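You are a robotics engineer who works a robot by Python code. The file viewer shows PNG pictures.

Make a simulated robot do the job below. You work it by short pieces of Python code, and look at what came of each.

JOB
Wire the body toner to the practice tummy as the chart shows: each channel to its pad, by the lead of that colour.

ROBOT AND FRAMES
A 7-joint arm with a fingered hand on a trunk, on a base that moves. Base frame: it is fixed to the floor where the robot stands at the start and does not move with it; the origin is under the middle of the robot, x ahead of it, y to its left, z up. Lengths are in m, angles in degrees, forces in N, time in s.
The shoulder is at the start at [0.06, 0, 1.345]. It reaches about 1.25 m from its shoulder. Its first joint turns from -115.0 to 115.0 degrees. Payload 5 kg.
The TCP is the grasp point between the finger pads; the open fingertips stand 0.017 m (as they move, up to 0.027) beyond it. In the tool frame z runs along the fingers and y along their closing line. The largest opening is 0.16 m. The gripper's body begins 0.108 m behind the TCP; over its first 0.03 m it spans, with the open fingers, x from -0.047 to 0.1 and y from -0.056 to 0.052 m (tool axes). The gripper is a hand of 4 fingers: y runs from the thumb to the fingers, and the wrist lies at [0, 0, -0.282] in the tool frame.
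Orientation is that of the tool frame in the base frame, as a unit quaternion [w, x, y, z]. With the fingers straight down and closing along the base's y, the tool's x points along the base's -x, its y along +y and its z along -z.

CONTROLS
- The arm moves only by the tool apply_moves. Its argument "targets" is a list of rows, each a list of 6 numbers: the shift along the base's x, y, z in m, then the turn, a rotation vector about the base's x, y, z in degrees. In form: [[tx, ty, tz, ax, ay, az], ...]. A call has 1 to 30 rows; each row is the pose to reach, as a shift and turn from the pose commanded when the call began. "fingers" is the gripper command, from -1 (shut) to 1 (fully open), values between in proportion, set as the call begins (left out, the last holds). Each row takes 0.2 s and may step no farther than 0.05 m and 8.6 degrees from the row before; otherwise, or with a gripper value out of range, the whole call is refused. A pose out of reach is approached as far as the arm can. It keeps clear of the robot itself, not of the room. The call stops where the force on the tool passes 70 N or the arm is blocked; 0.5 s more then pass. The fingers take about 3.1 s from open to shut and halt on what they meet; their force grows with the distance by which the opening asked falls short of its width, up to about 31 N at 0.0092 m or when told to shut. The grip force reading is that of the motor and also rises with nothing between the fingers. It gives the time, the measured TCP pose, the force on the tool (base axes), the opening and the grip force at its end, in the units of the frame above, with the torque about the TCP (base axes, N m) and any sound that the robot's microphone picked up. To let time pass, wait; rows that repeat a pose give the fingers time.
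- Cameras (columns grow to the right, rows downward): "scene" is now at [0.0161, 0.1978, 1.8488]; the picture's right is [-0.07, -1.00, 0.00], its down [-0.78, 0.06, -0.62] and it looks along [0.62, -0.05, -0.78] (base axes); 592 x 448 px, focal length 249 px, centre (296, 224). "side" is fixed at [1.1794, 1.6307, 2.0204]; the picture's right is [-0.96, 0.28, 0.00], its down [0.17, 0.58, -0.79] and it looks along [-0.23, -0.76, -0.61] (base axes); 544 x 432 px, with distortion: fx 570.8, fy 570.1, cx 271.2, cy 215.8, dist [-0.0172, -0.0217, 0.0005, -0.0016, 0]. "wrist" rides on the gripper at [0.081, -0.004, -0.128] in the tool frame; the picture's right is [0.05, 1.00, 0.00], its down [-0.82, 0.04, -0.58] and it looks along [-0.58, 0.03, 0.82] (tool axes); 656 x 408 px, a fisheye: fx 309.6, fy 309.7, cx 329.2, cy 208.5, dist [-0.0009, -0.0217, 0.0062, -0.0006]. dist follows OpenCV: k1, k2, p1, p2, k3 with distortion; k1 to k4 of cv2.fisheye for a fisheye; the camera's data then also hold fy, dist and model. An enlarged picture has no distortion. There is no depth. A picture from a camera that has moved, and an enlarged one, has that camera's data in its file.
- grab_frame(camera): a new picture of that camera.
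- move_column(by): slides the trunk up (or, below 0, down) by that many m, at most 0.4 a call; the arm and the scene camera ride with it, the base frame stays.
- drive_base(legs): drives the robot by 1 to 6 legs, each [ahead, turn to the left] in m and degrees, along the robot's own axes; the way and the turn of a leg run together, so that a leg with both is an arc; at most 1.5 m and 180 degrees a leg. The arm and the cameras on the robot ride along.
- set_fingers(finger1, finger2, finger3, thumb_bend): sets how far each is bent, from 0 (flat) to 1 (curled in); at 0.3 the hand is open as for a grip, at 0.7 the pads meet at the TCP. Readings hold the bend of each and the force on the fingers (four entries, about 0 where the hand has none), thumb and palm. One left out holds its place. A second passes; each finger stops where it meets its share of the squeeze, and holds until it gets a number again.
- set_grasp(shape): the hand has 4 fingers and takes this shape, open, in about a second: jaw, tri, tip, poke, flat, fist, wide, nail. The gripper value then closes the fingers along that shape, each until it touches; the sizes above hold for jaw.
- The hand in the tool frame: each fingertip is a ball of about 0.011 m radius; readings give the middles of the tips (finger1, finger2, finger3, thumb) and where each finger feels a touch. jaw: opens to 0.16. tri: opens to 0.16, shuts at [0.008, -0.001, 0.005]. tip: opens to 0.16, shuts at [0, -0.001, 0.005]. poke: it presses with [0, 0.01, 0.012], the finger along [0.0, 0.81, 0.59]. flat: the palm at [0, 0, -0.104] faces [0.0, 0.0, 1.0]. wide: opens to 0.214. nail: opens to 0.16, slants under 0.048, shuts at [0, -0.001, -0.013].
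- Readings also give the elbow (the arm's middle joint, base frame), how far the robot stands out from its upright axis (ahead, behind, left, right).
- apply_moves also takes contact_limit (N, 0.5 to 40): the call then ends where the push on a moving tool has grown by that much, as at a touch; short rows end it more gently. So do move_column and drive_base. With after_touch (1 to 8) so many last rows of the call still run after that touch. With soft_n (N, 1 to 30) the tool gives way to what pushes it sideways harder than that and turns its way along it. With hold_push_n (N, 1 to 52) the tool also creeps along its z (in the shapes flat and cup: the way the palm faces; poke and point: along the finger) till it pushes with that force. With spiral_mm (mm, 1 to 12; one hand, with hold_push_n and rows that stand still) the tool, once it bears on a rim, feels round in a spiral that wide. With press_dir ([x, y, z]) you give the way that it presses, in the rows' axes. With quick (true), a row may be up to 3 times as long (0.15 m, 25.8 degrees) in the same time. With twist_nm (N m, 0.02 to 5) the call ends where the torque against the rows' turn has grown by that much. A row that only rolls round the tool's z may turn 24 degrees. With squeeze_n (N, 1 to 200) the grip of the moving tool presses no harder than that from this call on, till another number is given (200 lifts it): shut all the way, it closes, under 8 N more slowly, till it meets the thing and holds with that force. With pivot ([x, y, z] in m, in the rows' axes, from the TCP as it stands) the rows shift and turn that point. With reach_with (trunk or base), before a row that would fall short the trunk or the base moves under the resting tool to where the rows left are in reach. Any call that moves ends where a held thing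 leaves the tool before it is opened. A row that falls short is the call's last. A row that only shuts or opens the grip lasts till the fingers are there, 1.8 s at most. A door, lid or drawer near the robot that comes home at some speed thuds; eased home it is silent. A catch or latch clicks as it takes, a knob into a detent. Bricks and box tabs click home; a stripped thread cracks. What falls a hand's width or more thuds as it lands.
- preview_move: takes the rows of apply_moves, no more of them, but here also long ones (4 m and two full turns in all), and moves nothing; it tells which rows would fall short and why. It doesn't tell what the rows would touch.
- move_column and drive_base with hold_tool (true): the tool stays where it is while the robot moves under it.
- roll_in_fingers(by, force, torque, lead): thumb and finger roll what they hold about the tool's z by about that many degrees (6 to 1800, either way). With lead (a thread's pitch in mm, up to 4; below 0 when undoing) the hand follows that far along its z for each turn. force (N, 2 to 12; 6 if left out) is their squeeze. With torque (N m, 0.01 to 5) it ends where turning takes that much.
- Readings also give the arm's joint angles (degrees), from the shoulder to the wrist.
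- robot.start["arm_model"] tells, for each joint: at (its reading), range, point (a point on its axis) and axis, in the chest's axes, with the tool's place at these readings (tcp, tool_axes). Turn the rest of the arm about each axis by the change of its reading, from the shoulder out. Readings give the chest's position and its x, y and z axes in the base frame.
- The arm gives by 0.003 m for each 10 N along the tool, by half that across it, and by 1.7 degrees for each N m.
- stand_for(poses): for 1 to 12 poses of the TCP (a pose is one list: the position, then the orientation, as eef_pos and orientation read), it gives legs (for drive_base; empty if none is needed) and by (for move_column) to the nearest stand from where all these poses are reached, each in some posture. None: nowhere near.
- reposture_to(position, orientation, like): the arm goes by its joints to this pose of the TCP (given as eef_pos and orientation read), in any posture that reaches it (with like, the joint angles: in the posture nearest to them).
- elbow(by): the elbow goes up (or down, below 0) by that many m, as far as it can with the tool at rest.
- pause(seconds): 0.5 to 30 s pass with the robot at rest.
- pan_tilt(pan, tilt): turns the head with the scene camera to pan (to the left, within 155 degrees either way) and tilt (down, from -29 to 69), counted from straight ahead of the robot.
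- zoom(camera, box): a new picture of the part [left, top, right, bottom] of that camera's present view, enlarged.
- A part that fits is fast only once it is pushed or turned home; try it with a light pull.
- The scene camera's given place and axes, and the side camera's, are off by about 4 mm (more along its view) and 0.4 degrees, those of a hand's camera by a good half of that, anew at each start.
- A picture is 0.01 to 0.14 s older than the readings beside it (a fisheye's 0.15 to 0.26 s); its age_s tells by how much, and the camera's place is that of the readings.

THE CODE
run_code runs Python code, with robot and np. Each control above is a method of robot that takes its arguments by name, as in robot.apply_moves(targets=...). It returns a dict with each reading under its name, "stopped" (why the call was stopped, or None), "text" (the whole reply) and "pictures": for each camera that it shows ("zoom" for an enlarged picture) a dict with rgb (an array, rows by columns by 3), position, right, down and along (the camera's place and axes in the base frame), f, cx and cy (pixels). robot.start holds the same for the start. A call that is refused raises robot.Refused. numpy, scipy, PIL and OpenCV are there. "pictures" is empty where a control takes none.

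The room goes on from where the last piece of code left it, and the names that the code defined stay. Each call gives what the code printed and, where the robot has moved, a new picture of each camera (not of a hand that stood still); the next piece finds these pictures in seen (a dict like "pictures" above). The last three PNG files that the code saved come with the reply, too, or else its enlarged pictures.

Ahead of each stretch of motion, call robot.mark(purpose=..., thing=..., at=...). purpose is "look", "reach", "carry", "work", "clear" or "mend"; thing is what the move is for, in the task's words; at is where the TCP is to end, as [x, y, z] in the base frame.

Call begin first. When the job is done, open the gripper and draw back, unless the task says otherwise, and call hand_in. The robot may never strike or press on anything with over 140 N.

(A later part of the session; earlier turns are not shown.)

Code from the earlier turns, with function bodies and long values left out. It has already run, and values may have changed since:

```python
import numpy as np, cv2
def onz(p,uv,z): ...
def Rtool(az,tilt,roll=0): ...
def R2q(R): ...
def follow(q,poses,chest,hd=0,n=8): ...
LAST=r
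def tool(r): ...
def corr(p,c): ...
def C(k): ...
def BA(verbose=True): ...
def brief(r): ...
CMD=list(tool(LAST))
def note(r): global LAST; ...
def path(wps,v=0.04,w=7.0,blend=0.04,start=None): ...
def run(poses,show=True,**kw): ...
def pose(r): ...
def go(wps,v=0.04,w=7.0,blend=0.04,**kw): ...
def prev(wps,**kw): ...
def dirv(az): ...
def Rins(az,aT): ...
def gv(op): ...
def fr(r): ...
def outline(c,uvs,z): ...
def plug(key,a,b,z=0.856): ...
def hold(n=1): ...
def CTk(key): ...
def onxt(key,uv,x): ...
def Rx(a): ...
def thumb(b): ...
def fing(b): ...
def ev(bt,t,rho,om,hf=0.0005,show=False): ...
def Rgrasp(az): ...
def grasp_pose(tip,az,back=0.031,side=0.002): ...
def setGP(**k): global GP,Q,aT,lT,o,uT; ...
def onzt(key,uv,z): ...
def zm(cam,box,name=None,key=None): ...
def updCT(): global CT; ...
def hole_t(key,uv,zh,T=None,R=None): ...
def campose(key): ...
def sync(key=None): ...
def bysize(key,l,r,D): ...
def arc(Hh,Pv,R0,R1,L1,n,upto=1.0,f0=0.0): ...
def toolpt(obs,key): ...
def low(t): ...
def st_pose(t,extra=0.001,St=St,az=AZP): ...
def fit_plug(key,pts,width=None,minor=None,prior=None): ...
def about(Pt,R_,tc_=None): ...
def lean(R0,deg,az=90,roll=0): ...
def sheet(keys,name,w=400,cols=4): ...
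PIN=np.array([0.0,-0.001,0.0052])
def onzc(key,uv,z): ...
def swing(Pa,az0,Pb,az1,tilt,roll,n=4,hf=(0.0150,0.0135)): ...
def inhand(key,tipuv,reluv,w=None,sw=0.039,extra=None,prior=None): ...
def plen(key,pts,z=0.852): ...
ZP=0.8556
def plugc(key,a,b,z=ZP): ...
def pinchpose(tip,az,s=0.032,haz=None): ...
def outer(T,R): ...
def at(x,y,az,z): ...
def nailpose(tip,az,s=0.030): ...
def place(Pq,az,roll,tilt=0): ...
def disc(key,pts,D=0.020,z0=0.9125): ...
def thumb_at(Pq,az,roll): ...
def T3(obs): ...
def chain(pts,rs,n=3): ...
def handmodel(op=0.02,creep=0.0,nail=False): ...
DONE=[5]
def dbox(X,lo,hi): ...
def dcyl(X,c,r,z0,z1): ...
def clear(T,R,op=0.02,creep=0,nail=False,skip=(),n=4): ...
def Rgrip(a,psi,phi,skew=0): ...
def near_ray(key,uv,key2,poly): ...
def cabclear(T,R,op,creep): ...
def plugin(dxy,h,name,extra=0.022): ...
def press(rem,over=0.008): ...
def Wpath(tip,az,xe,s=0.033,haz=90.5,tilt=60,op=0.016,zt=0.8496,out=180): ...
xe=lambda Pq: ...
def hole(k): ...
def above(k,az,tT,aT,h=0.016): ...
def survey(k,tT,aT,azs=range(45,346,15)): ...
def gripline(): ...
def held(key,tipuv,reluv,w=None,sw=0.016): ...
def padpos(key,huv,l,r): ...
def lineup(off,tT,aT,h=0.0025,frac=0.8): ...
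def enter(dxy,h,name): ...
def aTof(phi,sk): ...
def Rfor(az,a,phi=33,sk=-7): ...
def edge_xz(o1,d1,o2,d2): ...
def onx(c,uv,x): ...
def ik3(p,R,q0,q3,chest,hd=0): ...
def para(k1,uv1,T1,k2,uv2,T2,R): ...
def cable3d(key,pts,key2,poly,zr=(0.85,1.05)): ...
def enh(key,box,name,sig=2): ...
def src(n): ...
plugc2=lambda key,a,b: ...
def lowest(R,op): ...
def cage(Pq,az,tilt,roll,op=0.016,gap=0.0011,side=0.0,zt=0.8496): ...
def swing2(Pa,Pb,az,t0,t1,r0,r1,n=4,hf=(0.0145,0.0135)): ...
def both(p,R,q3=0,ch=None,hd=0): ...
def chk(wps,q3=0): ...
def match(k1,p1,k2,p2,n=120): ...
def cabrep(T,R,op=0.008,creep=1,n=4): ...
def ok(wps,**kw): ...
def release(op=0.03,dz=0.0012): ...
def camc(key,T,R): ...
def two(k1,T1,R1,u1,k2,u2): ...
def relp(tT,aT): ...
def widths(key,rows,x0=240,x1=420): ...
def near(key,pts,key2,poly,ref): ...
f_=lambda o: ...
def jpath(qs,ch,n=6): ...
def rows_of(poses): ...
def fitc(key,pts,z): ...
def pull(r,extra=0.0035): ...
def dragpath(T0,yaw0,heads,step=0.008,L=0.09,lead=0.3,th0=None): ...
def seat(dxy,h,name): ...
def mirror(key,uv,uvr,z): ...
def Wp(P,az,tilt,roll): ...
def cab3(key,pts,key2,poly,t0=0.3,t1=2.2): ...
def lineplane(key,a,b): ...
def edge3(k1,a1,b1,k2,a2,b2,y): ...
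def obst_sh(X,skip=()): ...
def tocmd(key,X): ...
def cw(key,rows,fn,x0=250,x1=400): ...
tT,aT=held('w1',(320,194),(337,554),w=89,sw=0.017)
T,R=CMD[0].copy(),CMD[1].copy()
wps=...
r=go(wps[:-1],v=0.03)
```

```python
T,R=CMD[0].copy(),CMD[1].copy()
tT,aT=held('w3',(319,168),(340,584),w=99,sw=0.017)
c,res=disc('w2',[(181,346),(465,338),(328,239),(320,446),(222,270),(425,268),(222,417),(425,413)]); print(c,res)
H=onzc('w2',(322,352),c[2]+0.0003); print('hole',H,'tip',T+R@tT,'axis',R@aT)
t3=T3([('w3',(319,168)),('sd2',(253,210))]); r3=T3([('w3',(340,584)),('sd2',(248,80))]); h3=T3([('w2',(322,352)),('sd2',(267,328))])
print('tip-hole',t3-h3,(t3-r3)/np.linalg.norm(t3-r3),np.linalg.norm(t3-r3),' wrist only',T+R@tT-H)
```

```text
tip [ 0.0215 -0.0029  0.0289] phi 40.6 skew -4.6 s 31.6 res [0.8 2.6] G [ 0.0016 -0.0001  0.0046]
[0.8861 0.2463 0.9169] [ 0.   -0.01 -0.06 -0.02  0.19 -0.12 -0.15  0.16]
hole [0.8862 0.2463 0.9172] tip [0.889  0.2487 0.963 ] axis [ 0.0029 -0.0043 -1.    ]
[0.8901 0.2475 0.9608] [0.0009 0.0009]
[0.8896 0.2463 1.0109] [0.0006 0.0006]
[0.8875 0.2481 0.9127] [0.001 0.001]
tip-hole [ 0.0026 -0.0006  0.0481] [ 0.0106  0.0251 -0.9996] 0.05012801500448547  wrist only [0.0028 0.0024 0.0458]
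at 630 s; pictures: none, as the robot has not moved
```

```python
off=np.array([0.0027,0.0002,0.0474])
robot.mark(purpose='carry',thing='purple plug to socket 7',at=[float(x) for x in T-off+[0,0,0.0035]])
r=go([(T-off*[1,1,0.6],R),(T-off+[0,0,0.0035],R)],v=0.012,blend=0.008,squeeze_n=24); fr(r)
zm('wrist',[295,100,360,165],'a.png','w2'); zm('side',[215,195,255,240],'c.png','sd2'); zm('wrist',[270,100,390,240],'b.png','w3')
```

```text
t 631.8 stop: None | pos [0.8862, 0.2461, 0.9522] F [0.5, -0.5, -0.1]  Tq [0.02, 0.0, 0.0]
   bend [0.26, 0.69, 0.27, 0.68] ff [0.0, 21.0, 0.0, 0.0, 21.2, 0.0] q [46.3, 73.5, 5.6, 60.3, 22.9, 77.7, 130.8]
   > touch: [-, [0.0012, 0.0055, 0.0045], -, [0.001, -0.0057, 0.0042]]
   > joints allow a turn about the tool's z of: [50.0, -340.0]
631.8 tip op 0.0077 bend [0.26, 0.69, 0.27, 0.68] tips [[0.0307, 0.0952, 0.0049], [-0.0003, 0.0131, 0.0069], [-0.029, 0.0952, 0.004], [-0.0001, -0.016, 0.0024]] ff [0.0, 21.0, 0.0, 0.0, 21.2, 0.0]
at 632 s; pictures: scene, wrist, side, a.png, c.png, b.png
```

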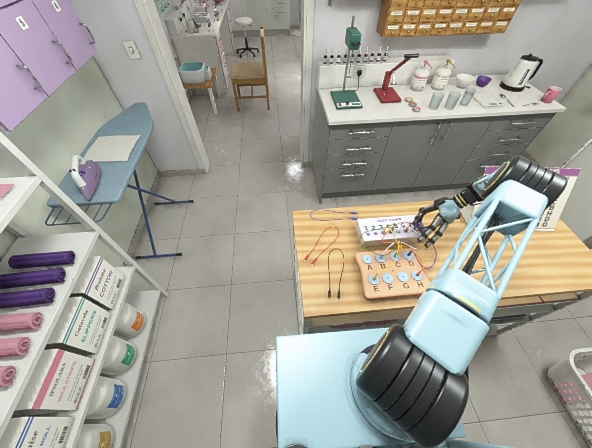

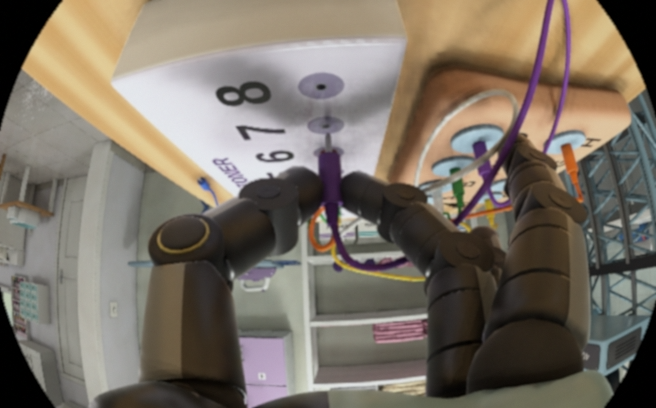

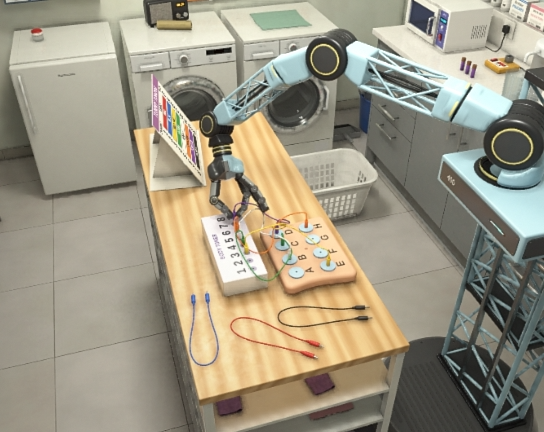

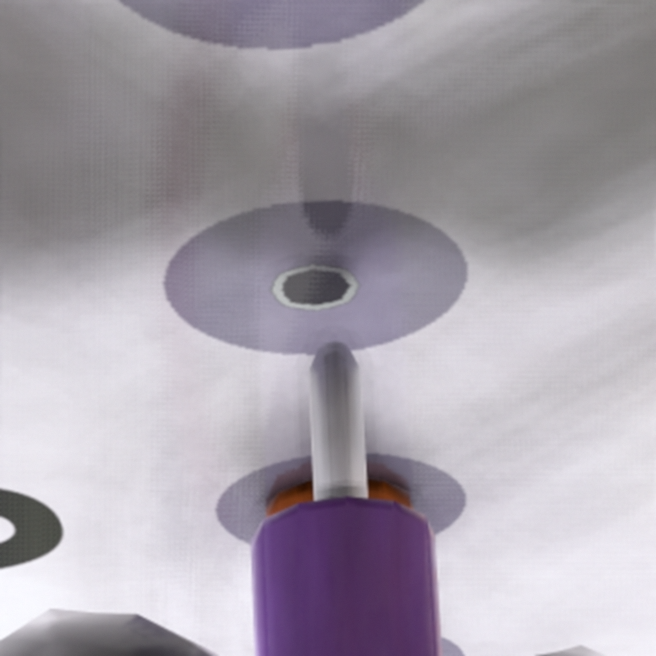

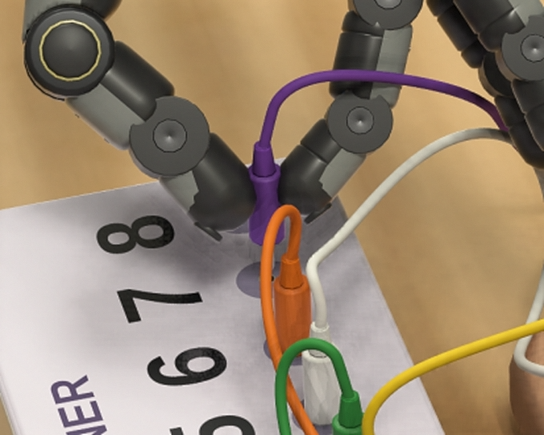

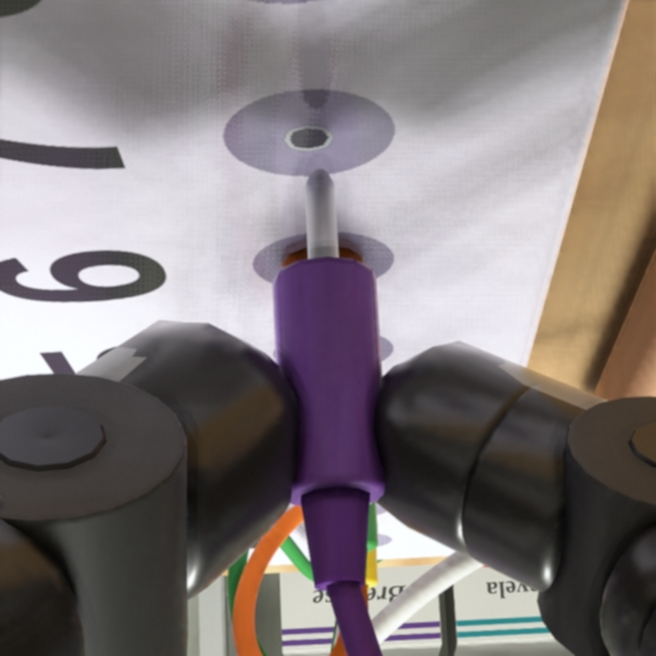

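```python
T,R=CMD[0].copy(),CMD[1].copy()
c,res=disc('w2',[(164,283),(467,272),(315,200),(315,354),(205,232),(425,225),(205,330),(430,322)]); print(c,res)
H=onzc('w2',(315,287),c[2]); Fp=onzc('w2',(331,288.5),c[2]); print(Fp-H)
r=seat((H-Fp)[:2],0.0041,'purple plug into socket 7')
zm('wrist',[270,100,390,240],'b.png','w3'); zm('side',[215,195,255,240],'c.png','sd2')
```

```text
[0.8873 0.2484 0.9147] [ 0.19  0.16  0.16  0.06 -0.13 -0.24 -0.19 -0.03]
[-0.0011  0.0003  0.    ]
t 633.1 stop: None | pos [0.8893, 0.2463, 0.9457] F [-0.3, 0.2, -0.2]  Tq [0.03, 0.0, 0.01]
   bend [0.26, 0.69, 0.27, 0.68] ff [0.0, 21.3, 0.0, 0.1, 21.5, 0.1] q [46.2, 74.3, 5.5, 59.6, 22.9, 77.7, 130.7]
   > touch: [-, [0.0008, 0.0052, 0.0054], -, [0.002, -0.0064, 0.0039]]
   > joints allow a turn about the tool's z of: [50.0, -340.0]
depth 4.0 mm [0.0, 21.3, 0.0, 0.1, 21.5, 0.1]
t 634.6 stop: None | pos [0.8885, 0.2463, 0.9343] F [0.2, 2.6, 13.6]  Tq [0.06, -0.01, 0.02]
   bend [0.26, 0.69, 0.27, 0.68] ff [0.0, 24.5, 0.0, 0.0, 24.8, 0.0] q [46.1, 75.8, 5.4, 58.2, 23.0, 77.7, 130.5]
   > touch: [-, [0.0016, 0.0061, 0.0035], -, [0.0011, -0.0062, 0.0031]]
   > joints allow a turn about the tool's z of: [50.0, -340.0]
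   > heard: snap
634.6 tip op 0.0084 bend [0.26, 0.69, 0.27, 0.68] tips [[0.0307, 0.0952, 0.0049], [-0.0003, 0.0131, 0.0069], [-0.029, 0.0952, 0.004], [0.0003, -0.0144, 0.0034]] ff [0.0, 24.5, 0.0, 0.0, 24.8, 0.0]
pull [-0.2, 0.6, -3.4] None []
at 635 s; pictures: scene, wrist, side, b.png, c.png
```

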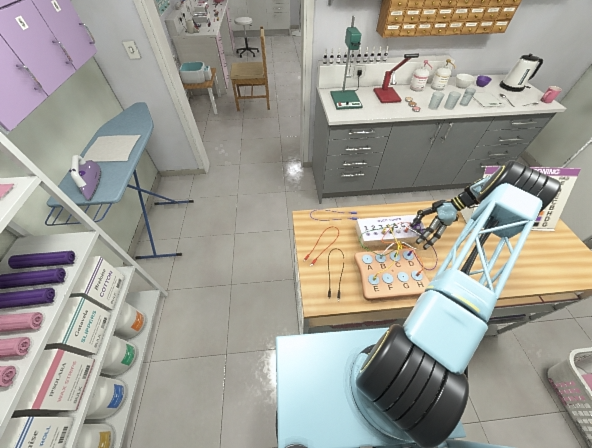

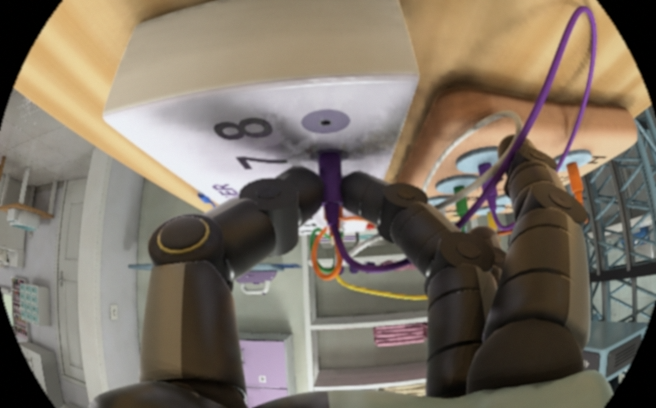

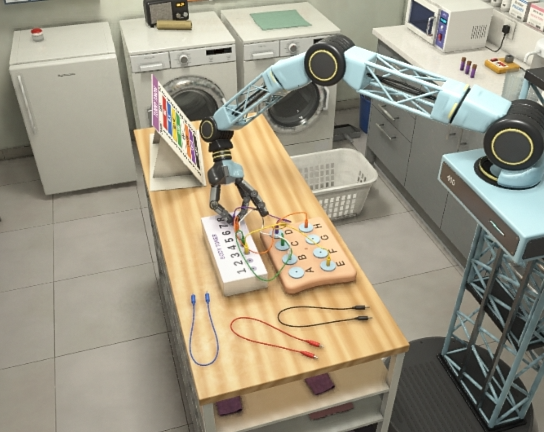

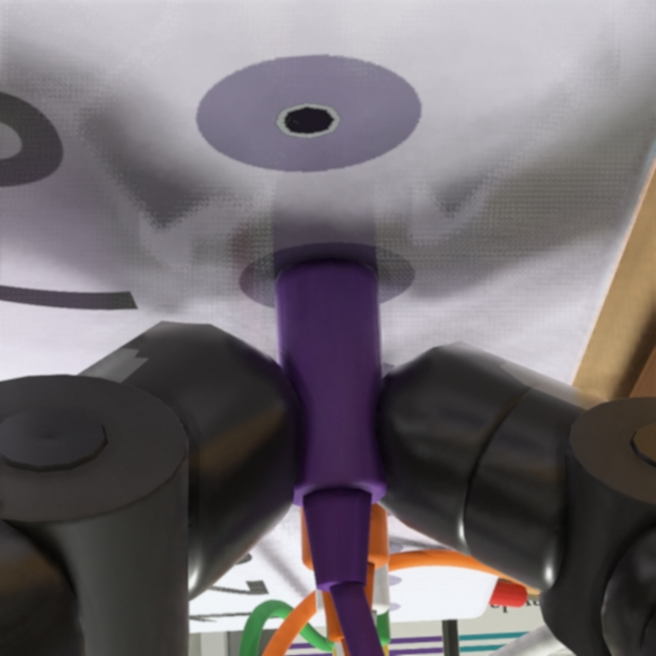

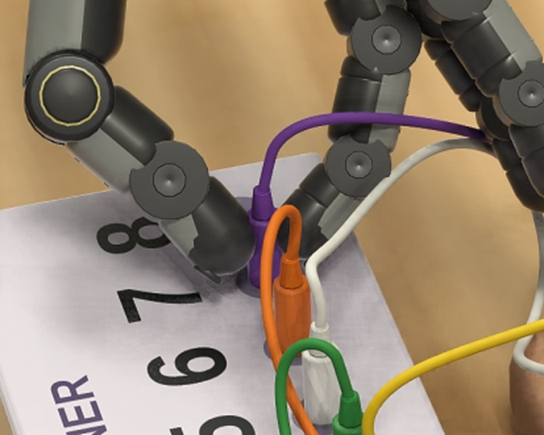

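```python
DONE.append(7)
zm('scene',[290,240,370,310],'a.png','sc5'); zm('side',[280,290,420,400],'b.png','sd5'); zm('scene',[285,200,375,270],'c.png','sc6')
```

```text
at 635 s; pictures: a.png, b.png, c.png
```

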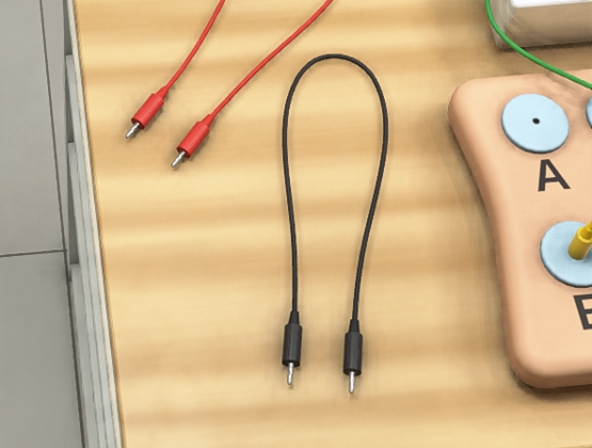

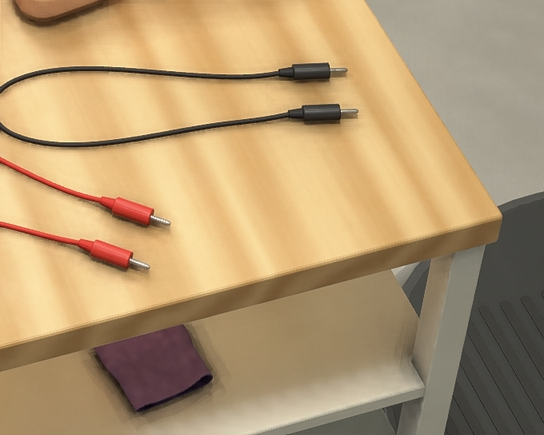

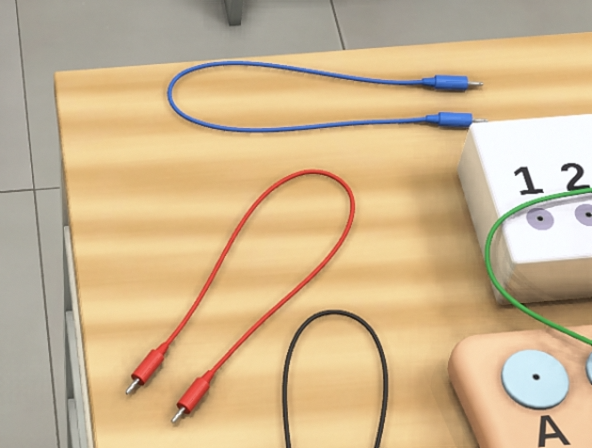

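```python
def pl(n,a,b,c,d):
    t=T3([('sc5',a),('sd5',c)]); k=T3([('sc5',b),('sd5',d)]); az=np.degrees(np.arctan2(*(t-k)[1::-1]))%360; print(n,'az %.1f len %.4f'%(az,np.linalg.norm(t-k))); return t,az
KL=pl('blackL',(290,387),(295,311),(358,113),(289,115)); KR=pl('blackR',(352,394),(355,319),(347,71),(279,74))
RL=pl('redL',(127,138),(166,89),(150,268),(79,242)); RR=pl('redR',(173,167),(213,117),(171,224),(100,200))
for uv in ((74,0),(100,250),(121,445)): print(onz(C('sc5'),uv,0.8496))
for uv in ((55,72),(90,445),(590,31)): print(onz(C('sc6'),uv,0.8496))
for uv in ((0,347),(250,281),(499,216)): print(onz(C('sd5'),uv,0.8496))
print([np.round(onz(C('sc5'),uv,0.8516)[:2],3) for uv in [(295,311),(294,240),(287,170),(287,110),(300,72),(333,56),(368,70),(385,120),(380,190),(364,260),(355,319)]])
print([np.round(onz(C('sc6'),uv,0.8516)[:2],3) for uv in [(166,344),(200,295),(230,240),(265,195),(310,171),(345,185),(352,215),(330,258),(280,303),(240,343),(213,373)]])
print('blue',[np.round(onz(C('sc6'),uv,0.8556)[:2],4) for uv in [(483,86),(422,82),(487,122),(426,120)]],[np.round(onz(C('sc6'),uv,0.8516)[:2],3) for uv in [(350,78),(240,62),(185,70),(169,95),(190,120),(260,130),(350,124)]])
print('leg',onx(C('sd5'),(428,262),0.6),onz(C('sd5'),(428,262),0.82))
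```

```text
[0.6111 0.6883 0.8537] [0.0001 0.0001]
[0.6601 0.6776 0.8567] [0.0009 0.0009]
blackL az 167.7 len 0.0503
[0.6025 0.6499 0.855 ] [0.0003 0.0003]
[0.6513 0.6391 0.8564] [0.0009 0.0009]
blackR az 167.5 len 0.0500
[0.8    0.7747 0.856 ] [0.0006 0.0006]
[0.8377 0.742  0.8568] [0.0003 0.0003]
redL az 139.1 len 0.0499
[0.7739 0.7448 0.8564] [0.0006 0.0006]
[0.8122 0.711  0.8553] [0.0005 0.0005]
redR az 138.6 len 0.0511
[0.927  0.8017 0.8496]
[0.7189 0.8011 0.8496]
[0.5846 0.8003 0.8496]
[1.1142 0.802  0.8496]
[0.7658 0.8038 0.8496]
[1.1206 0.3433 0.8496]
[0.9109 0.8018 0.8496]
[0.7386 0.7993 0.8496]
[0.557  0.7973 0.8496]
[array([0.663, 0.676]), array([0.714, 0.668]), array([0.768, 0.664]), array([0.816, 0.656]), array([0.847, 0.641]), array([0.859, 0.614]), array([0.844, 0.591]), array([0.802, 0.587]), array([0.746, 0.602]), array([0.695, 0.623]), array([0.654, 0.637])]
[array([0.842, 0.741]), array([0.882, 0.711]), array([0.93 , 0.681]), array([0.97 , 0.647]), array([0.991, 0.608]), array([0.975, 0.583]), array([0.945, 0.583]), array([0.907, 0.608]), array([0.87 , 0.652]), array([0.838, 0.687]), array([0.815, 0.71 ])]
blue [array([1.0629, 0.4515]), array([1.0716, 0.5007]), array([1.0249, 0.4576]), array([1.0312, 0.5063])] [array([1.084, 0.558]), array([1.11 , 0.647]), array([1.105, 0.694]), array([1.079, 0.71 ]), array([1.051, 0.696]), array([1.036, 0.641]), array([1.036, 0.567])]
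leg [0.6    0.7896 0.8076] [0.6059 0.7982 0.82  ]
at 635 s; pictures: none, as the robot has not moved
```

```python
def seg(t,az,n=6): return np.array([np.array(t)-s*dirv(az) for s in np.linspace(0.014,0.045,n)])
REDP=np.concatenate([seg([0.800,0.7747,0.8556],139),seg([0.7739,0.7448,0.8556],139)])
def tabclr(T,R,op,creep=0.0,ye=0.800,extra=REDP):
    out={}
    for k,S in handmodel(op,creep).items():
        X=T+S[:,:3]@R.T; d=dbox(X,(0.557,-0.55,0.82),(1.117,ye,0.8496))-S[:,3]; out[k]=round(d.min()*1e3,1)
        if extra is not None:
            e=(np.linalg.norm(X[:,None]-extra[None],axis=2)-S[:,3:4]-0.006).min()
            if e<0.015: out[k+'*']=round(e*1e3,1)
    return {k:v for k,v in out.items() if v<15}
for az in (140,150,160):
  for dy in (0,12):
    for tilt in (50,60):
      for roll in (21,):
        R_=Rtool(az+dy,tilt,roll); Pq=np.array([0.665,0.798,0.8556+0.0005]); T_=Pq-R_@PIN
        print(az,az+dy,tilt,roll,'open',tabclr(T_,R_,0.016),'shut',tabclr(T_,R_,0.011,0.3))
```

```text
140 140 50 21 open {'f2': np.float64(1.3), 'th': np.float64(2.8), 'f3': np.float64(-3.3)} shut {'f2': np.float64(-0.4), 'th': np.float64(1.9), 'f3': np.float64(-4.2)}
140 140 60 21 open {'f2': np.float64(1.1), 'th': np.float64(2.6), 'f3': np.float64(-17.3), 'f3*': np.float64(6.9), 'palm': np.float64(11.1), 'palm*': np.float64(5.5)} shut {'f2': np.float64(-0.5), 'th': np.float64(1.7), 'f3': np.float64(-17.8), 'f3*': np.float64(6.9), 'palm': np.float64(11.1), 'palm*': np.float64(5.5)}
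140 152 50 21 open {'f2': np.float64(3.4), 'th': np.float64(2.8), 'f3': np.float64(13.0)} shut {'f2': np.float64(1.3), 'th': np.float64(1.9), 'f3': np.float64(12.4)}
140 152 60 21 open {'f2': np.float64(3.4), 'th': np.float64(2.6), 'f3': np.float64(-4.6), 'palm': np.float64(11.1), 'palm*': np.float64(6.4)} shut {'f2': np.float64(1.4), 'th': np.float64(1.7), 'f3': np.float64(-5.1), 'palm': np.float64(11.1), 'palm*': np.float64(6.4)}
150 150 50 21 open {'f2': np.float64(3.1), 'th': np.float64(2.8), 'f3': np.float64(10.9)} shut {'f2': np.float64(1.1), 'th': np.float64(1.9), 'f3': np.float64(10.4)}
150 150 60 21 open {'f2': np.float64(3.1), 'th': np.float64(2.6), 'f3': np.float64(-7.1), 'f3*': np.float64(12.7), 'palm': np.float64(11.1), 'palm*': np.float64(4.8)} shut {'f2': np.float64(1.1), 'th': np.float64(1.7), 'f3': np.float64(-7.4), 'f3*': np.float64(12.7), 'palm': np.float64(11.1), 'palm*': np.float64(4.8)}
150 162 50 21 open {'f2': np.float64(4.5), 'th': np.float64(2.8)} shut {'f2': np.float64(2.3), 'th': np.float64(1.9)}
150 162 60 21 open {'f2': np.float64(4.6), 'th': np.float64(2.6), 'f3': np.float64(8.2), 'palm': np.float64(11.3), 'palm*': np.float64(14.7)} shut {'f2': np.float64(2.3), 'th': np.float64(1.7), 'f3': np.float64(8.2), 'palm': np.float64(11.3), 'palm*': np.float64(14.7)}
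160 160 50 21 open {'f2': np.float64(4.3), 'th': np.float64(2.8)} shut {'f2': np.float64(2.1), 'th': np.float64(1.9)}
160 160 60 21 open {'f2': np.float64(4.4), 'th': np.float64(2.6), 'f3': np.float64(5.8), 'palm': np.float64(11.1), 'palm*': np.float64(13.1)} shut {'f2': np.float64(2.2), 'th': np.float64(1.7), 'f3': np.float64(5.8), 'palm': np.float64(11.1), 'palm*': np.float64(13.1)}
160 172 50 21 open {'f2': np.float64(5.1), 'th': np.float64(2.8)} shut {'f2': np.float64(2.8), 'th': np.float64(1.9)}
160 172 60 21 open {'f2': np.float64(5.2), 'th': np.float64(2.6)} shut {'f2': np.float64(2.9), 'th': np.float64(1.7)}
at 635 s; pictures: none, as the robot has not moved
```

```python
T,R=CMD[0].copy(),CMD[1].copy(); ch=LAST['chest position']
T1=T-[0,0,0.0012]-0.055*R[:,2]; T2=T1-0.02*R[:,2]+[0,0,0.08]
q2=ik3(T2,R,np.array(LAST['joint angles']),5,ch); print(np.round(q2))
tK=np.array([0.6111,0.6883,ZP]); azK=167.7
Pq=tK-0.0375*dirv(azK)
Tc,Rc=cage(Pq,azK-3,50,-5,op=0.018,gap=0.001); print(Tc,tabclr(Tc,Rc,0.018,extra=np.r_[REDP,seg([0.6025,0.6499,ZP],167.5)]))
S=handmodel(0.018); print('thumb ball h',(Tc+Rc@S['th'][0,:3])[2]-0.8496,'finger',(Tc+Rc@S['f2'][0,:3])[2]-0.8496)
Th=Tc+[0,0,0.028]; Tu=Tc+[0.02,-0.01,0.14]
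qe=ik3(Tu,Rc,np.array([-5,60,0,100,15,60,-60.]),0,ch); print(np.round(qe))
jp=jpath([q2,qe],ch,8)
jp=[(np.array([p[0],p[1],max(p[2],1.09 if i<6 else 1.04)]),R_) for i,(p,R_) in enumerate(jp[:-1])]
wps=[(T1,R),(T2,R)]+jp+[(Tu,Rc),(Th,Rc)]
for p,R_ in wps: print(np.round(p,3),np.round(R_[:,2],2),clear(p,R_,0.03,n=1),[q for q in both(p,R_) if q[5]>0])
ok(wps)
```

```text
[ 49.  68.   5.  55.  22.  89. 134.]
[0.6518 0.6799 0.8677] {'f2': np.float64(4.7), 'th': np.float64(1.0), 'th*': np.float64(-0.6), 'f3': np.float64(3.7)}
thumb ball h 0.013668976033891944 finger 0.01599654056610733
[  6.  53.  -0. 110.  12.  67. -92.]
[0.888 0.21  0.978] [-0.01  0.65 -0.76] [(28.8, 'f2', 'plug7')] [[46, 74, 0, 54, 27, 84, 129]]
[0.888 0.197 1.073] [-0.01  0.65 -0.76] [(106.7, 'th', 'plug7')] [[46, 68, 0, 55, 26, 89, 132]]
[0.896 0.272 1.09 ] [-0.12  0.65 -0.75] [(111.3, 'f2', 'plug6')] [[41, 63, 0, 63, 24, 88, 104]]
[0.892 0.345 1.09 ] [-0.22  0.63 -0.75] [(70.6, 'f1', 'plug7')] [[36, 60, 0, 70, 22, 86, 76]]
[0.877 0.415 1.09 ] [-0.32  0.59 -0.74] [(46.5, 'f1', 'plug5')] [[31, 57, 0, 77, 20, 84, 49]]
[0.852 0.481 1.09 ] [-0.42  0.55 -0.72] [(45.6, 'f3', 'plug3')] [[25, 54, 0, 84, 18, 82, 21]]
[0.817 0.54  1.09 ] [-0.51  0.49 -0.71] [(84.9, 'f3', 'toner')] [[20, 51, 0, 91, 17, 80, -7]]
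[0.775 0.592 1.09 ] [-0.59  0.42 -0.69] [(137.5, 'f3', 'toner')] [[15, 49, 0, 98, 15, 78, -35]]
[0.726 0.635 1.04 ] [-0.66  0.34 -0.67] [(136.4, 'f3', 'table')] [[10, 51, 0, 104, 13, 72, -64]]
[0.672 0.67  1.008] [-0.72  0.26 -0.64] [(123.7, 'th', 'plugE')] [[6, 53, 0, 110, 12, 67, -92]]
[0.652 0.68  0.896] [-0.72  0.26 -0.64] [(28.1, 'th', 'table')] [[5, 65, 0, 107, 13, 58, -94]]
every row is in reach
at 635 s; pictures: scene, wrist, side
```

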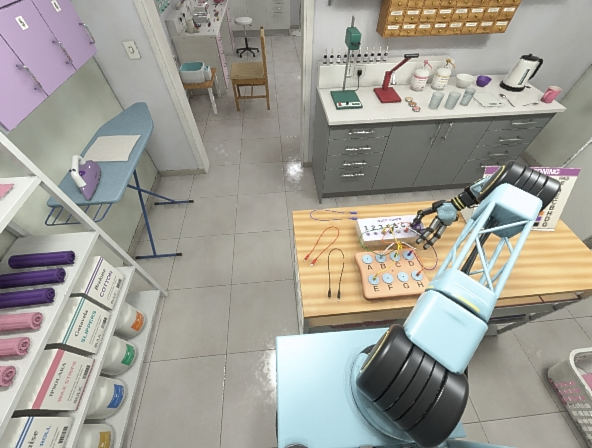

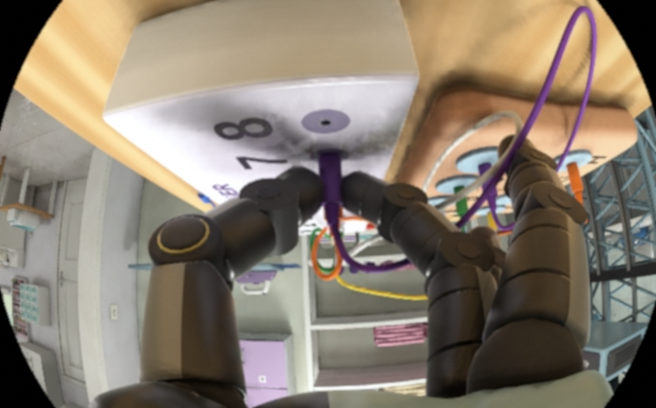

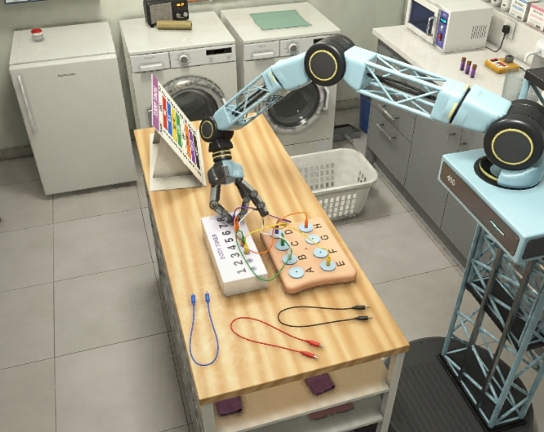

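```python
jp=[(np.array([p[0],p[1],z]),R_) for (p,R_),z in zip(jp,[1.11,1.13,1.135,1.135,1.12,1.09,1.05])]
wps=[(T1,R),(T2,R)]+jp+[(Tu,Rc),(Th,Rc)]
robot.mark(purpose='clear',thing='purple plug in socket 7',at=[float(x) for x in T2])
release(dz=0.0012)
ps=path(wps,v=0.035,w=7,blend=0.03); print(len(ps))
r=run(ps[:4])
zm('side',[195,160,345,280],'b.png','sd2')
```

```text
45
t 637.8 stop: None | pos [0.8881, 0.203, 1.0354] F [0.2, -0.8, 0.5]  Tq [0.01, 0.04, 0.01]
   bend [0.01, 0.63, 0.01, 0.62] ff [0.0, 0.0, 0.1, 0.0, 0.0, 0.1] q [47.3, 70.2, 4.1, 55.3, 23.0, 86.0, 132.4]
   > joints allow a turn about the tool's z of: [50.0, -340.0]
at 638 s; pictures: scene, wrist, side, b.png
```

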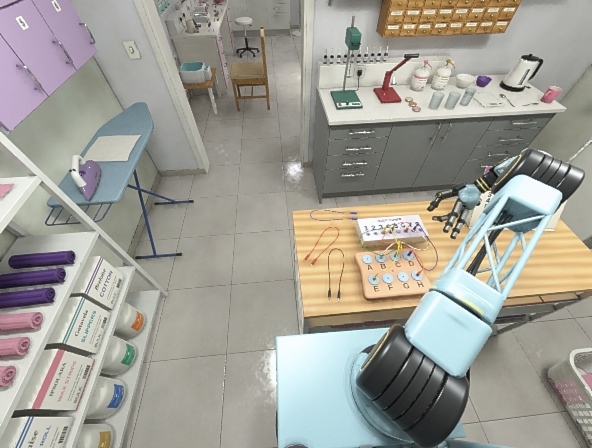

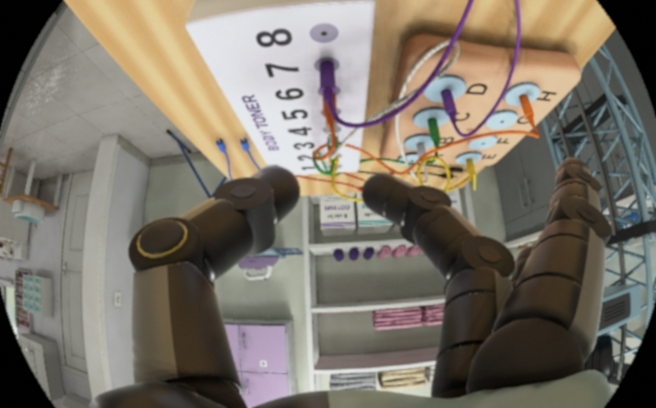

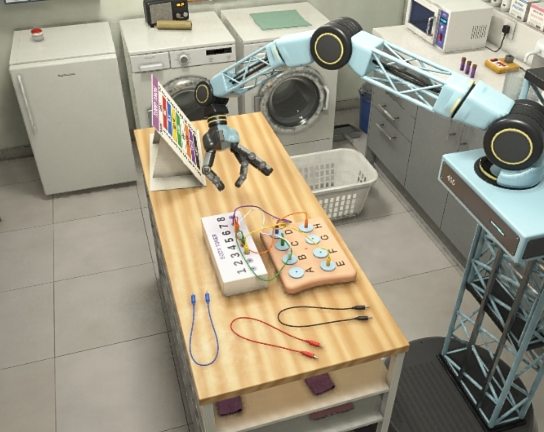

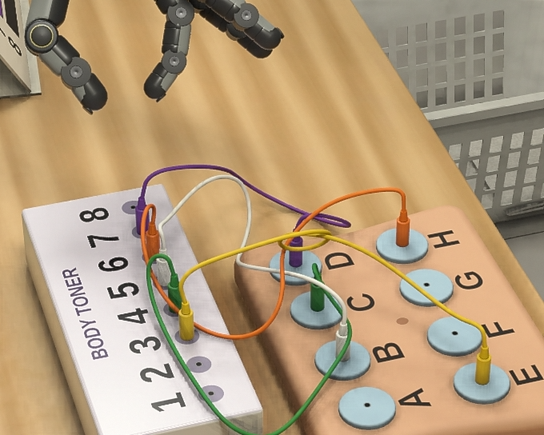

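```python
robot.mark(purpose='reach',thing='black plug',at=[float(x) for x in Tc])
r=run(ps[4:],fingers=gv(0.018))
zm('wrist',[240,60,420,260],'a.png','w1'); zm('side',[320,270,420,350],'b.png','sd2')
```

```text
t 647.1 stop: None | pos [0.6521, 0.6796, 0.896] F [-0.4, 0.5, -0.2]  Tq [-0.02, 0.04, -0.02]
   bend [0.02, 0.66, 0.02, 0.65] ff [0.0, 0.0, 0.0, 0.0, 0.0, 0.1] q [46.0, 85.7, 51.1, 106.2, -45.2, 72.7, -42.4]
   > joints allow a turn about the tool's z of: [310.0, -130.0]
at 647 s; pictures: scene, wrist, side, a.png, b.png
```

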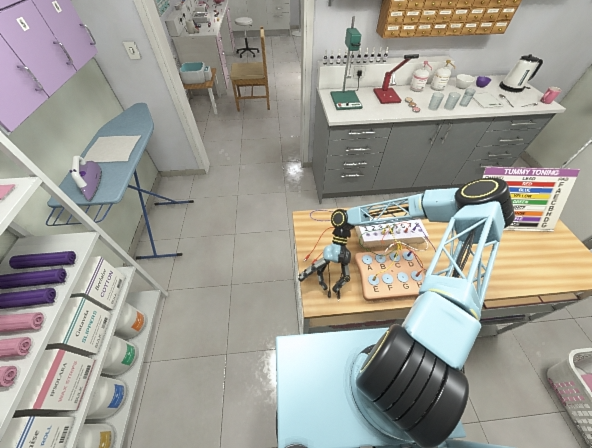

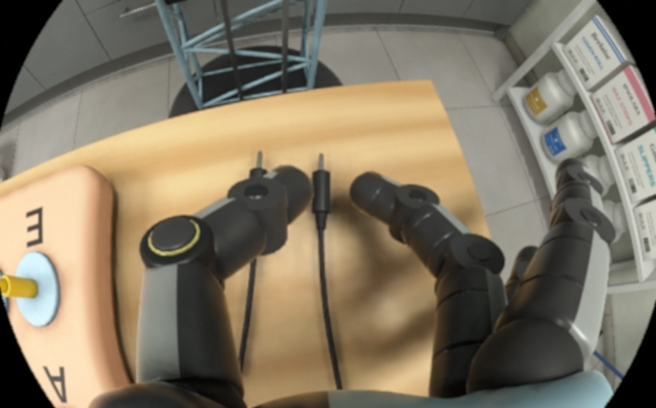

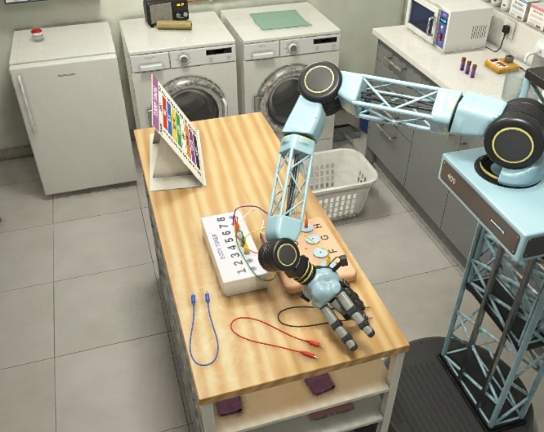

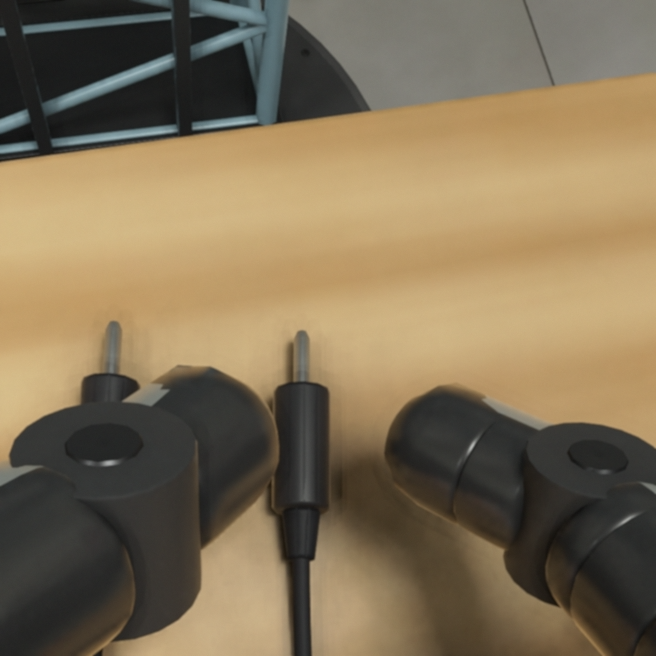

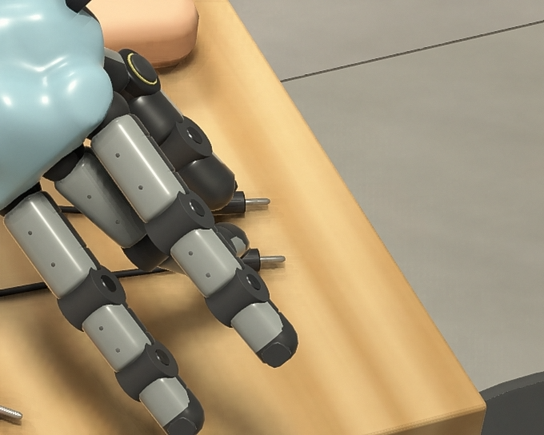

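```python
T,R=CMD[0].copy(),CMD[1].copy()
for z in (0.852,ZP,0.859): plugc('w1',(302,330),(299,559),z)
t3=T3([('w1',(302,330)),('sd2',(285,259))]); print('cmd frame',tocmd('w1',t3))
t4=T3([('w1',(115,320)),('sd2',(270,201))]); print('cmd frame',tocmd('w1',t4))
print(LAST['elbow'])
zm('wrist',[400,60,560,260],'a.png','w2')
```

```text
tip [0.6099 0.6891 0.852 ] az 166.3 len 0.0517
tip [0.6114 0.6883 0.8556] az 166.3 len 0.0507
tip [0.6129 0.6877 0.859 ] az 166.3 len 0.0498
[0.6119 0.6893 0.8568] [0.0002 0.0002]
cmd frame [0.6119 0.688  0.8574]
[0.6026 0.6508 0.8569] [0.0002 0.0002]
cmd frame [0.6028 0.6494 0.8575]
[0.6437, 0.3181, 1.3663]
at 647 s; pictures: a.png
```

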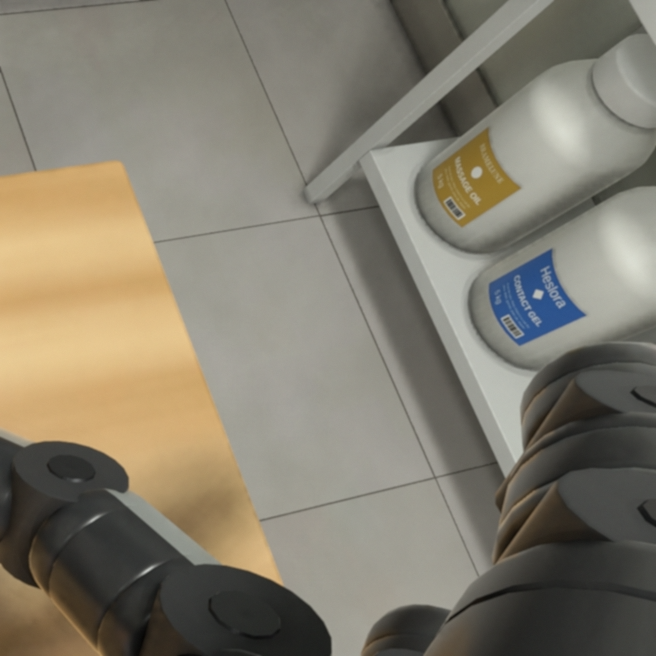

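```python
for uv in ((125,165),(205,380),(283,586)): print(onzc('w2',uv,0.8514))
tK=np.array([0.6119,0.688,0.8574]); azK=166.3
Pq=tK-0.0365*dirv(azK)
Tc,Rc=cage(Pq,164.7,50,-5,op=0.018,gap=0.0,zt=0.8514,side=-0.001)
robot.mark(purpose='reach',thing='black plug',at=[float(x) for x in Tc])
r=run([(Tc+[0,0,h],Rc) for h in (0.018,0.010,0.005,0.0025,0.001,-0.0005,-0.002,-0.003)],contact_limit=1.5); fr(r); print(CMD[0]-Tc)
zm('wrist',[240,60,420,260],'a.png','w1'); zm('side',[320,270,420,350],'b.png','sd2')
```

```text
[0.558  0.7969 0.8514]
[0.6332 0.7976 0.8514]
[0.6962 0.7985 0.8514]
t 649.1 stop: stopped in row 6: the force on the tool changed by as much as was asked; the commanded pose now lies on the row's line, as far along as the tool got | pos [0.653, 0.68, 0.8702] F [-0.6, 0.4, 1.3]  Tq [-0.03, 0.04, -0.03]
   bend [0.02, 0.66, 0.02, 0.65] ff [0.0, 0.0, 0.1, 0.1, 1.1, 0.0] q [45.1, 87.5, 49.5, 104.3, -46.0, 71.7, -43.4]
   > touch: [-, -, -, [-0.0073, -0.0237, 0.0193]]
   > joints allow a turn about the tool's z of: [310.0, -120.0]
   > stopped in row 6: the force on the tool changed by as much as was asked; the commanded pose now lies on the row's line, as far along as the tool got
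649.1 tip op 0.0179 bend [0.02, 0.66, 0.02, 0.65] tips [[0.0303, 0.124, -0.0152], [0.0007, 0.0191, 0.006], [-0.0299, 0.1243, -0.0154], [-0.0006, -0.0216, 0.0038]] ff [0.0, 0.0, 0.1, 0.1, 1.1, 0.0]
[0.0013 0.0001 0.0017]
at 649 s; pictures: scene, wrist, side, a.png, b.png
```

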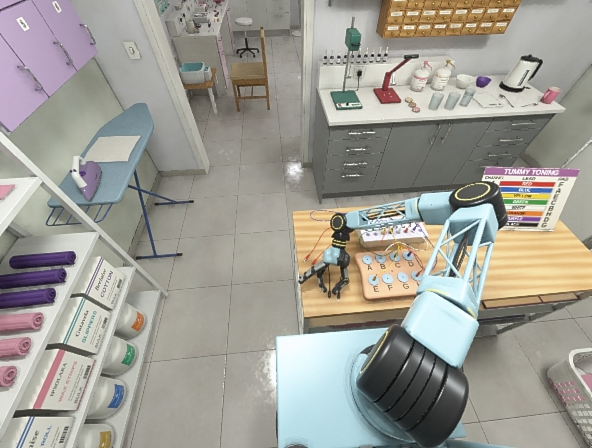

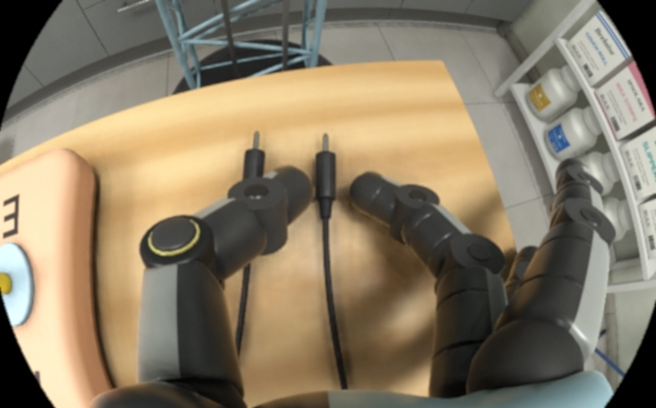

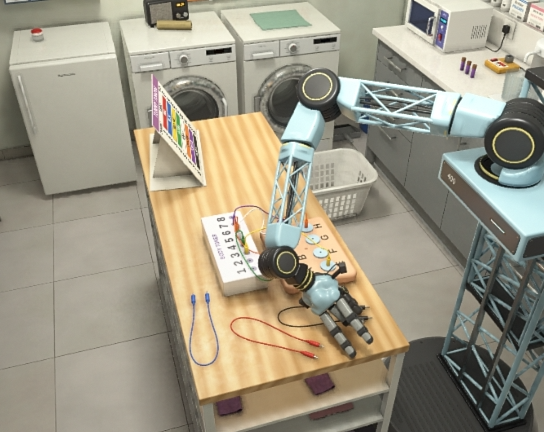

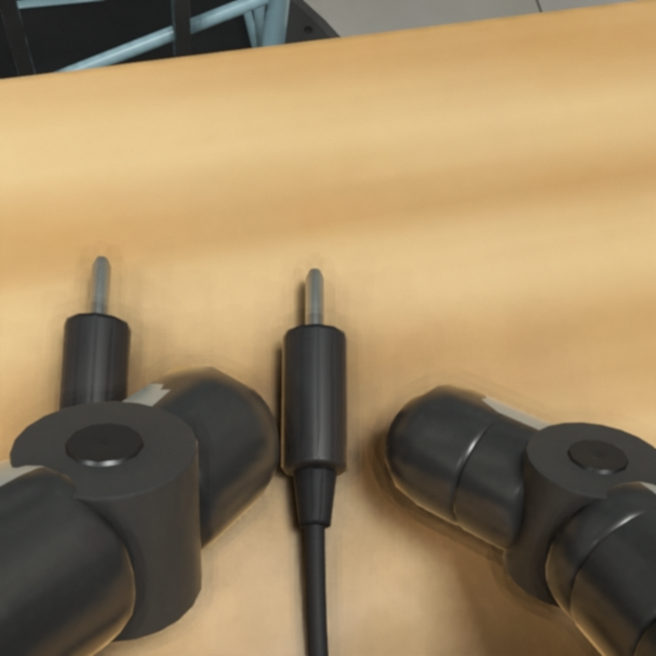

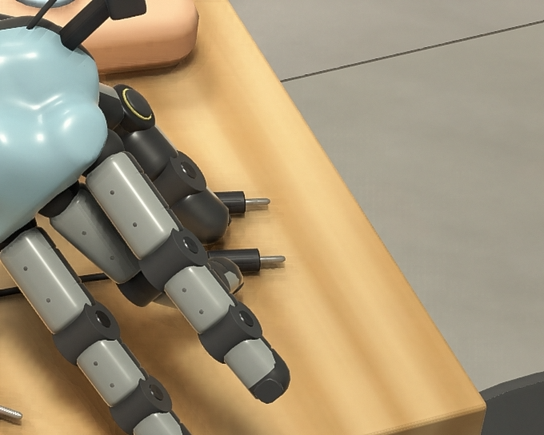

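```python
if '_hm0' not in globals(): _hm0=handmodel
def handmodel(op=0.02,creep=0.0,nail=False):
    M=_hm0(op,creep,nail)
    if not nail:
        tt=M['th'][0,:3]; M['th']=np.r_[M['th'][:-1],[np.r_[tt+[s*0.0067,-0.002,0.0153],0] for s in (-1,1)]]
    return M
T,R=CMD[0].copy(),CMD[1].copy()
THB=np.array([-0.0003,-0.0216,0.0038]); NC=np.array([-0.0073,-0.0237,0.0193])
zt=(T+R@NC)[2]+0.0003; B0=T+R@THB; print('table in cmd frame',zt,'ball',B0,B0[2]-zt)
def thumbpose(Bxy,yaw,tilt,roll,gap,zt):
    R_=Rtool(yaw,tilt,roll); dep=max(-(R_@(NC-THB))[2],0.0117)
    return np.r_[Bxy[:2],zt+gap+dep]-R_@THB,R_
p1=thumbpose(B0[:2]+[0.0005,0.001],165,60,-8,0.0007,zt); print(tabclr(p1[0]-[0,0,zt-0.8496],p1[1],0.018),(p1[0]+p1[1]@THB)[2]-zt)
p2=thumbpose(B0[:2]+[0.004,0.055],163,60,-8,0.0007,zt)
p3=thumbpose(B0[:2]+[0.014,0.105],160,60,-8,0.0007,zt); print(tabclr(p3[0]-[0,0,zt-0.8496],p3[1],0.018))
if ok([p1,p2,p3]):
    robot.mark(purpose='work',thing='black plug: slide it to the table edge',at=[float(x) for x in p3[0]])
    r=go([p1,p2],v=0.008,w=4,blend=0.003,contact_limit=3); fr(r)
    zm('wrist',[240,60,420,260],'a.png','w1'); zm('side',[320,290,420,370],'b.png','sd2')
```

```text
table in cmd frame 0.8505447538509211 ball [0.6447 0.6602 0.8657] 0.015153426695055039
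{'f2': np.float64(8.6), 'th': np.float64(1.2), 'f3': np.float64(6.9)} 0.014670022173370656
{'f2': np.float64(9.1), 'th': np.float64(1.2)}
every row is in reach
t 652.5 stop: None | pos [0.6576, 0.734, 0.8714] F [0.0, 0.4, 0.4]  Tq [-0.03, 0.01, 0.02]
   bend [0.02, 0.66, 0.02, 0.66] ff [0.1, 0.1, 0.1, 0.0, 0.1, 0.0] q [40.9, 93.7, 51.2, 96.9, -38.6, 78.2, -46.3]
   > joints allow a turn about the tool's z of: [300.0, -60.0]
652.5 tip op 0.0181 bend [0.02, 0.66, 0.02, 0.66] tips [[0.0303, 0.124, -0.0152], [0.0007, 0.0191, 0.006], [-0.0299, 0.1243, -0.0154], [-0.0006, -0.0216, 0.0038]] ff [0.1, 0.1, 0.1, 0.0, 0.1, 0.0]
at 653 s; pictures: scene, wrist, side, a.png, b.png
```

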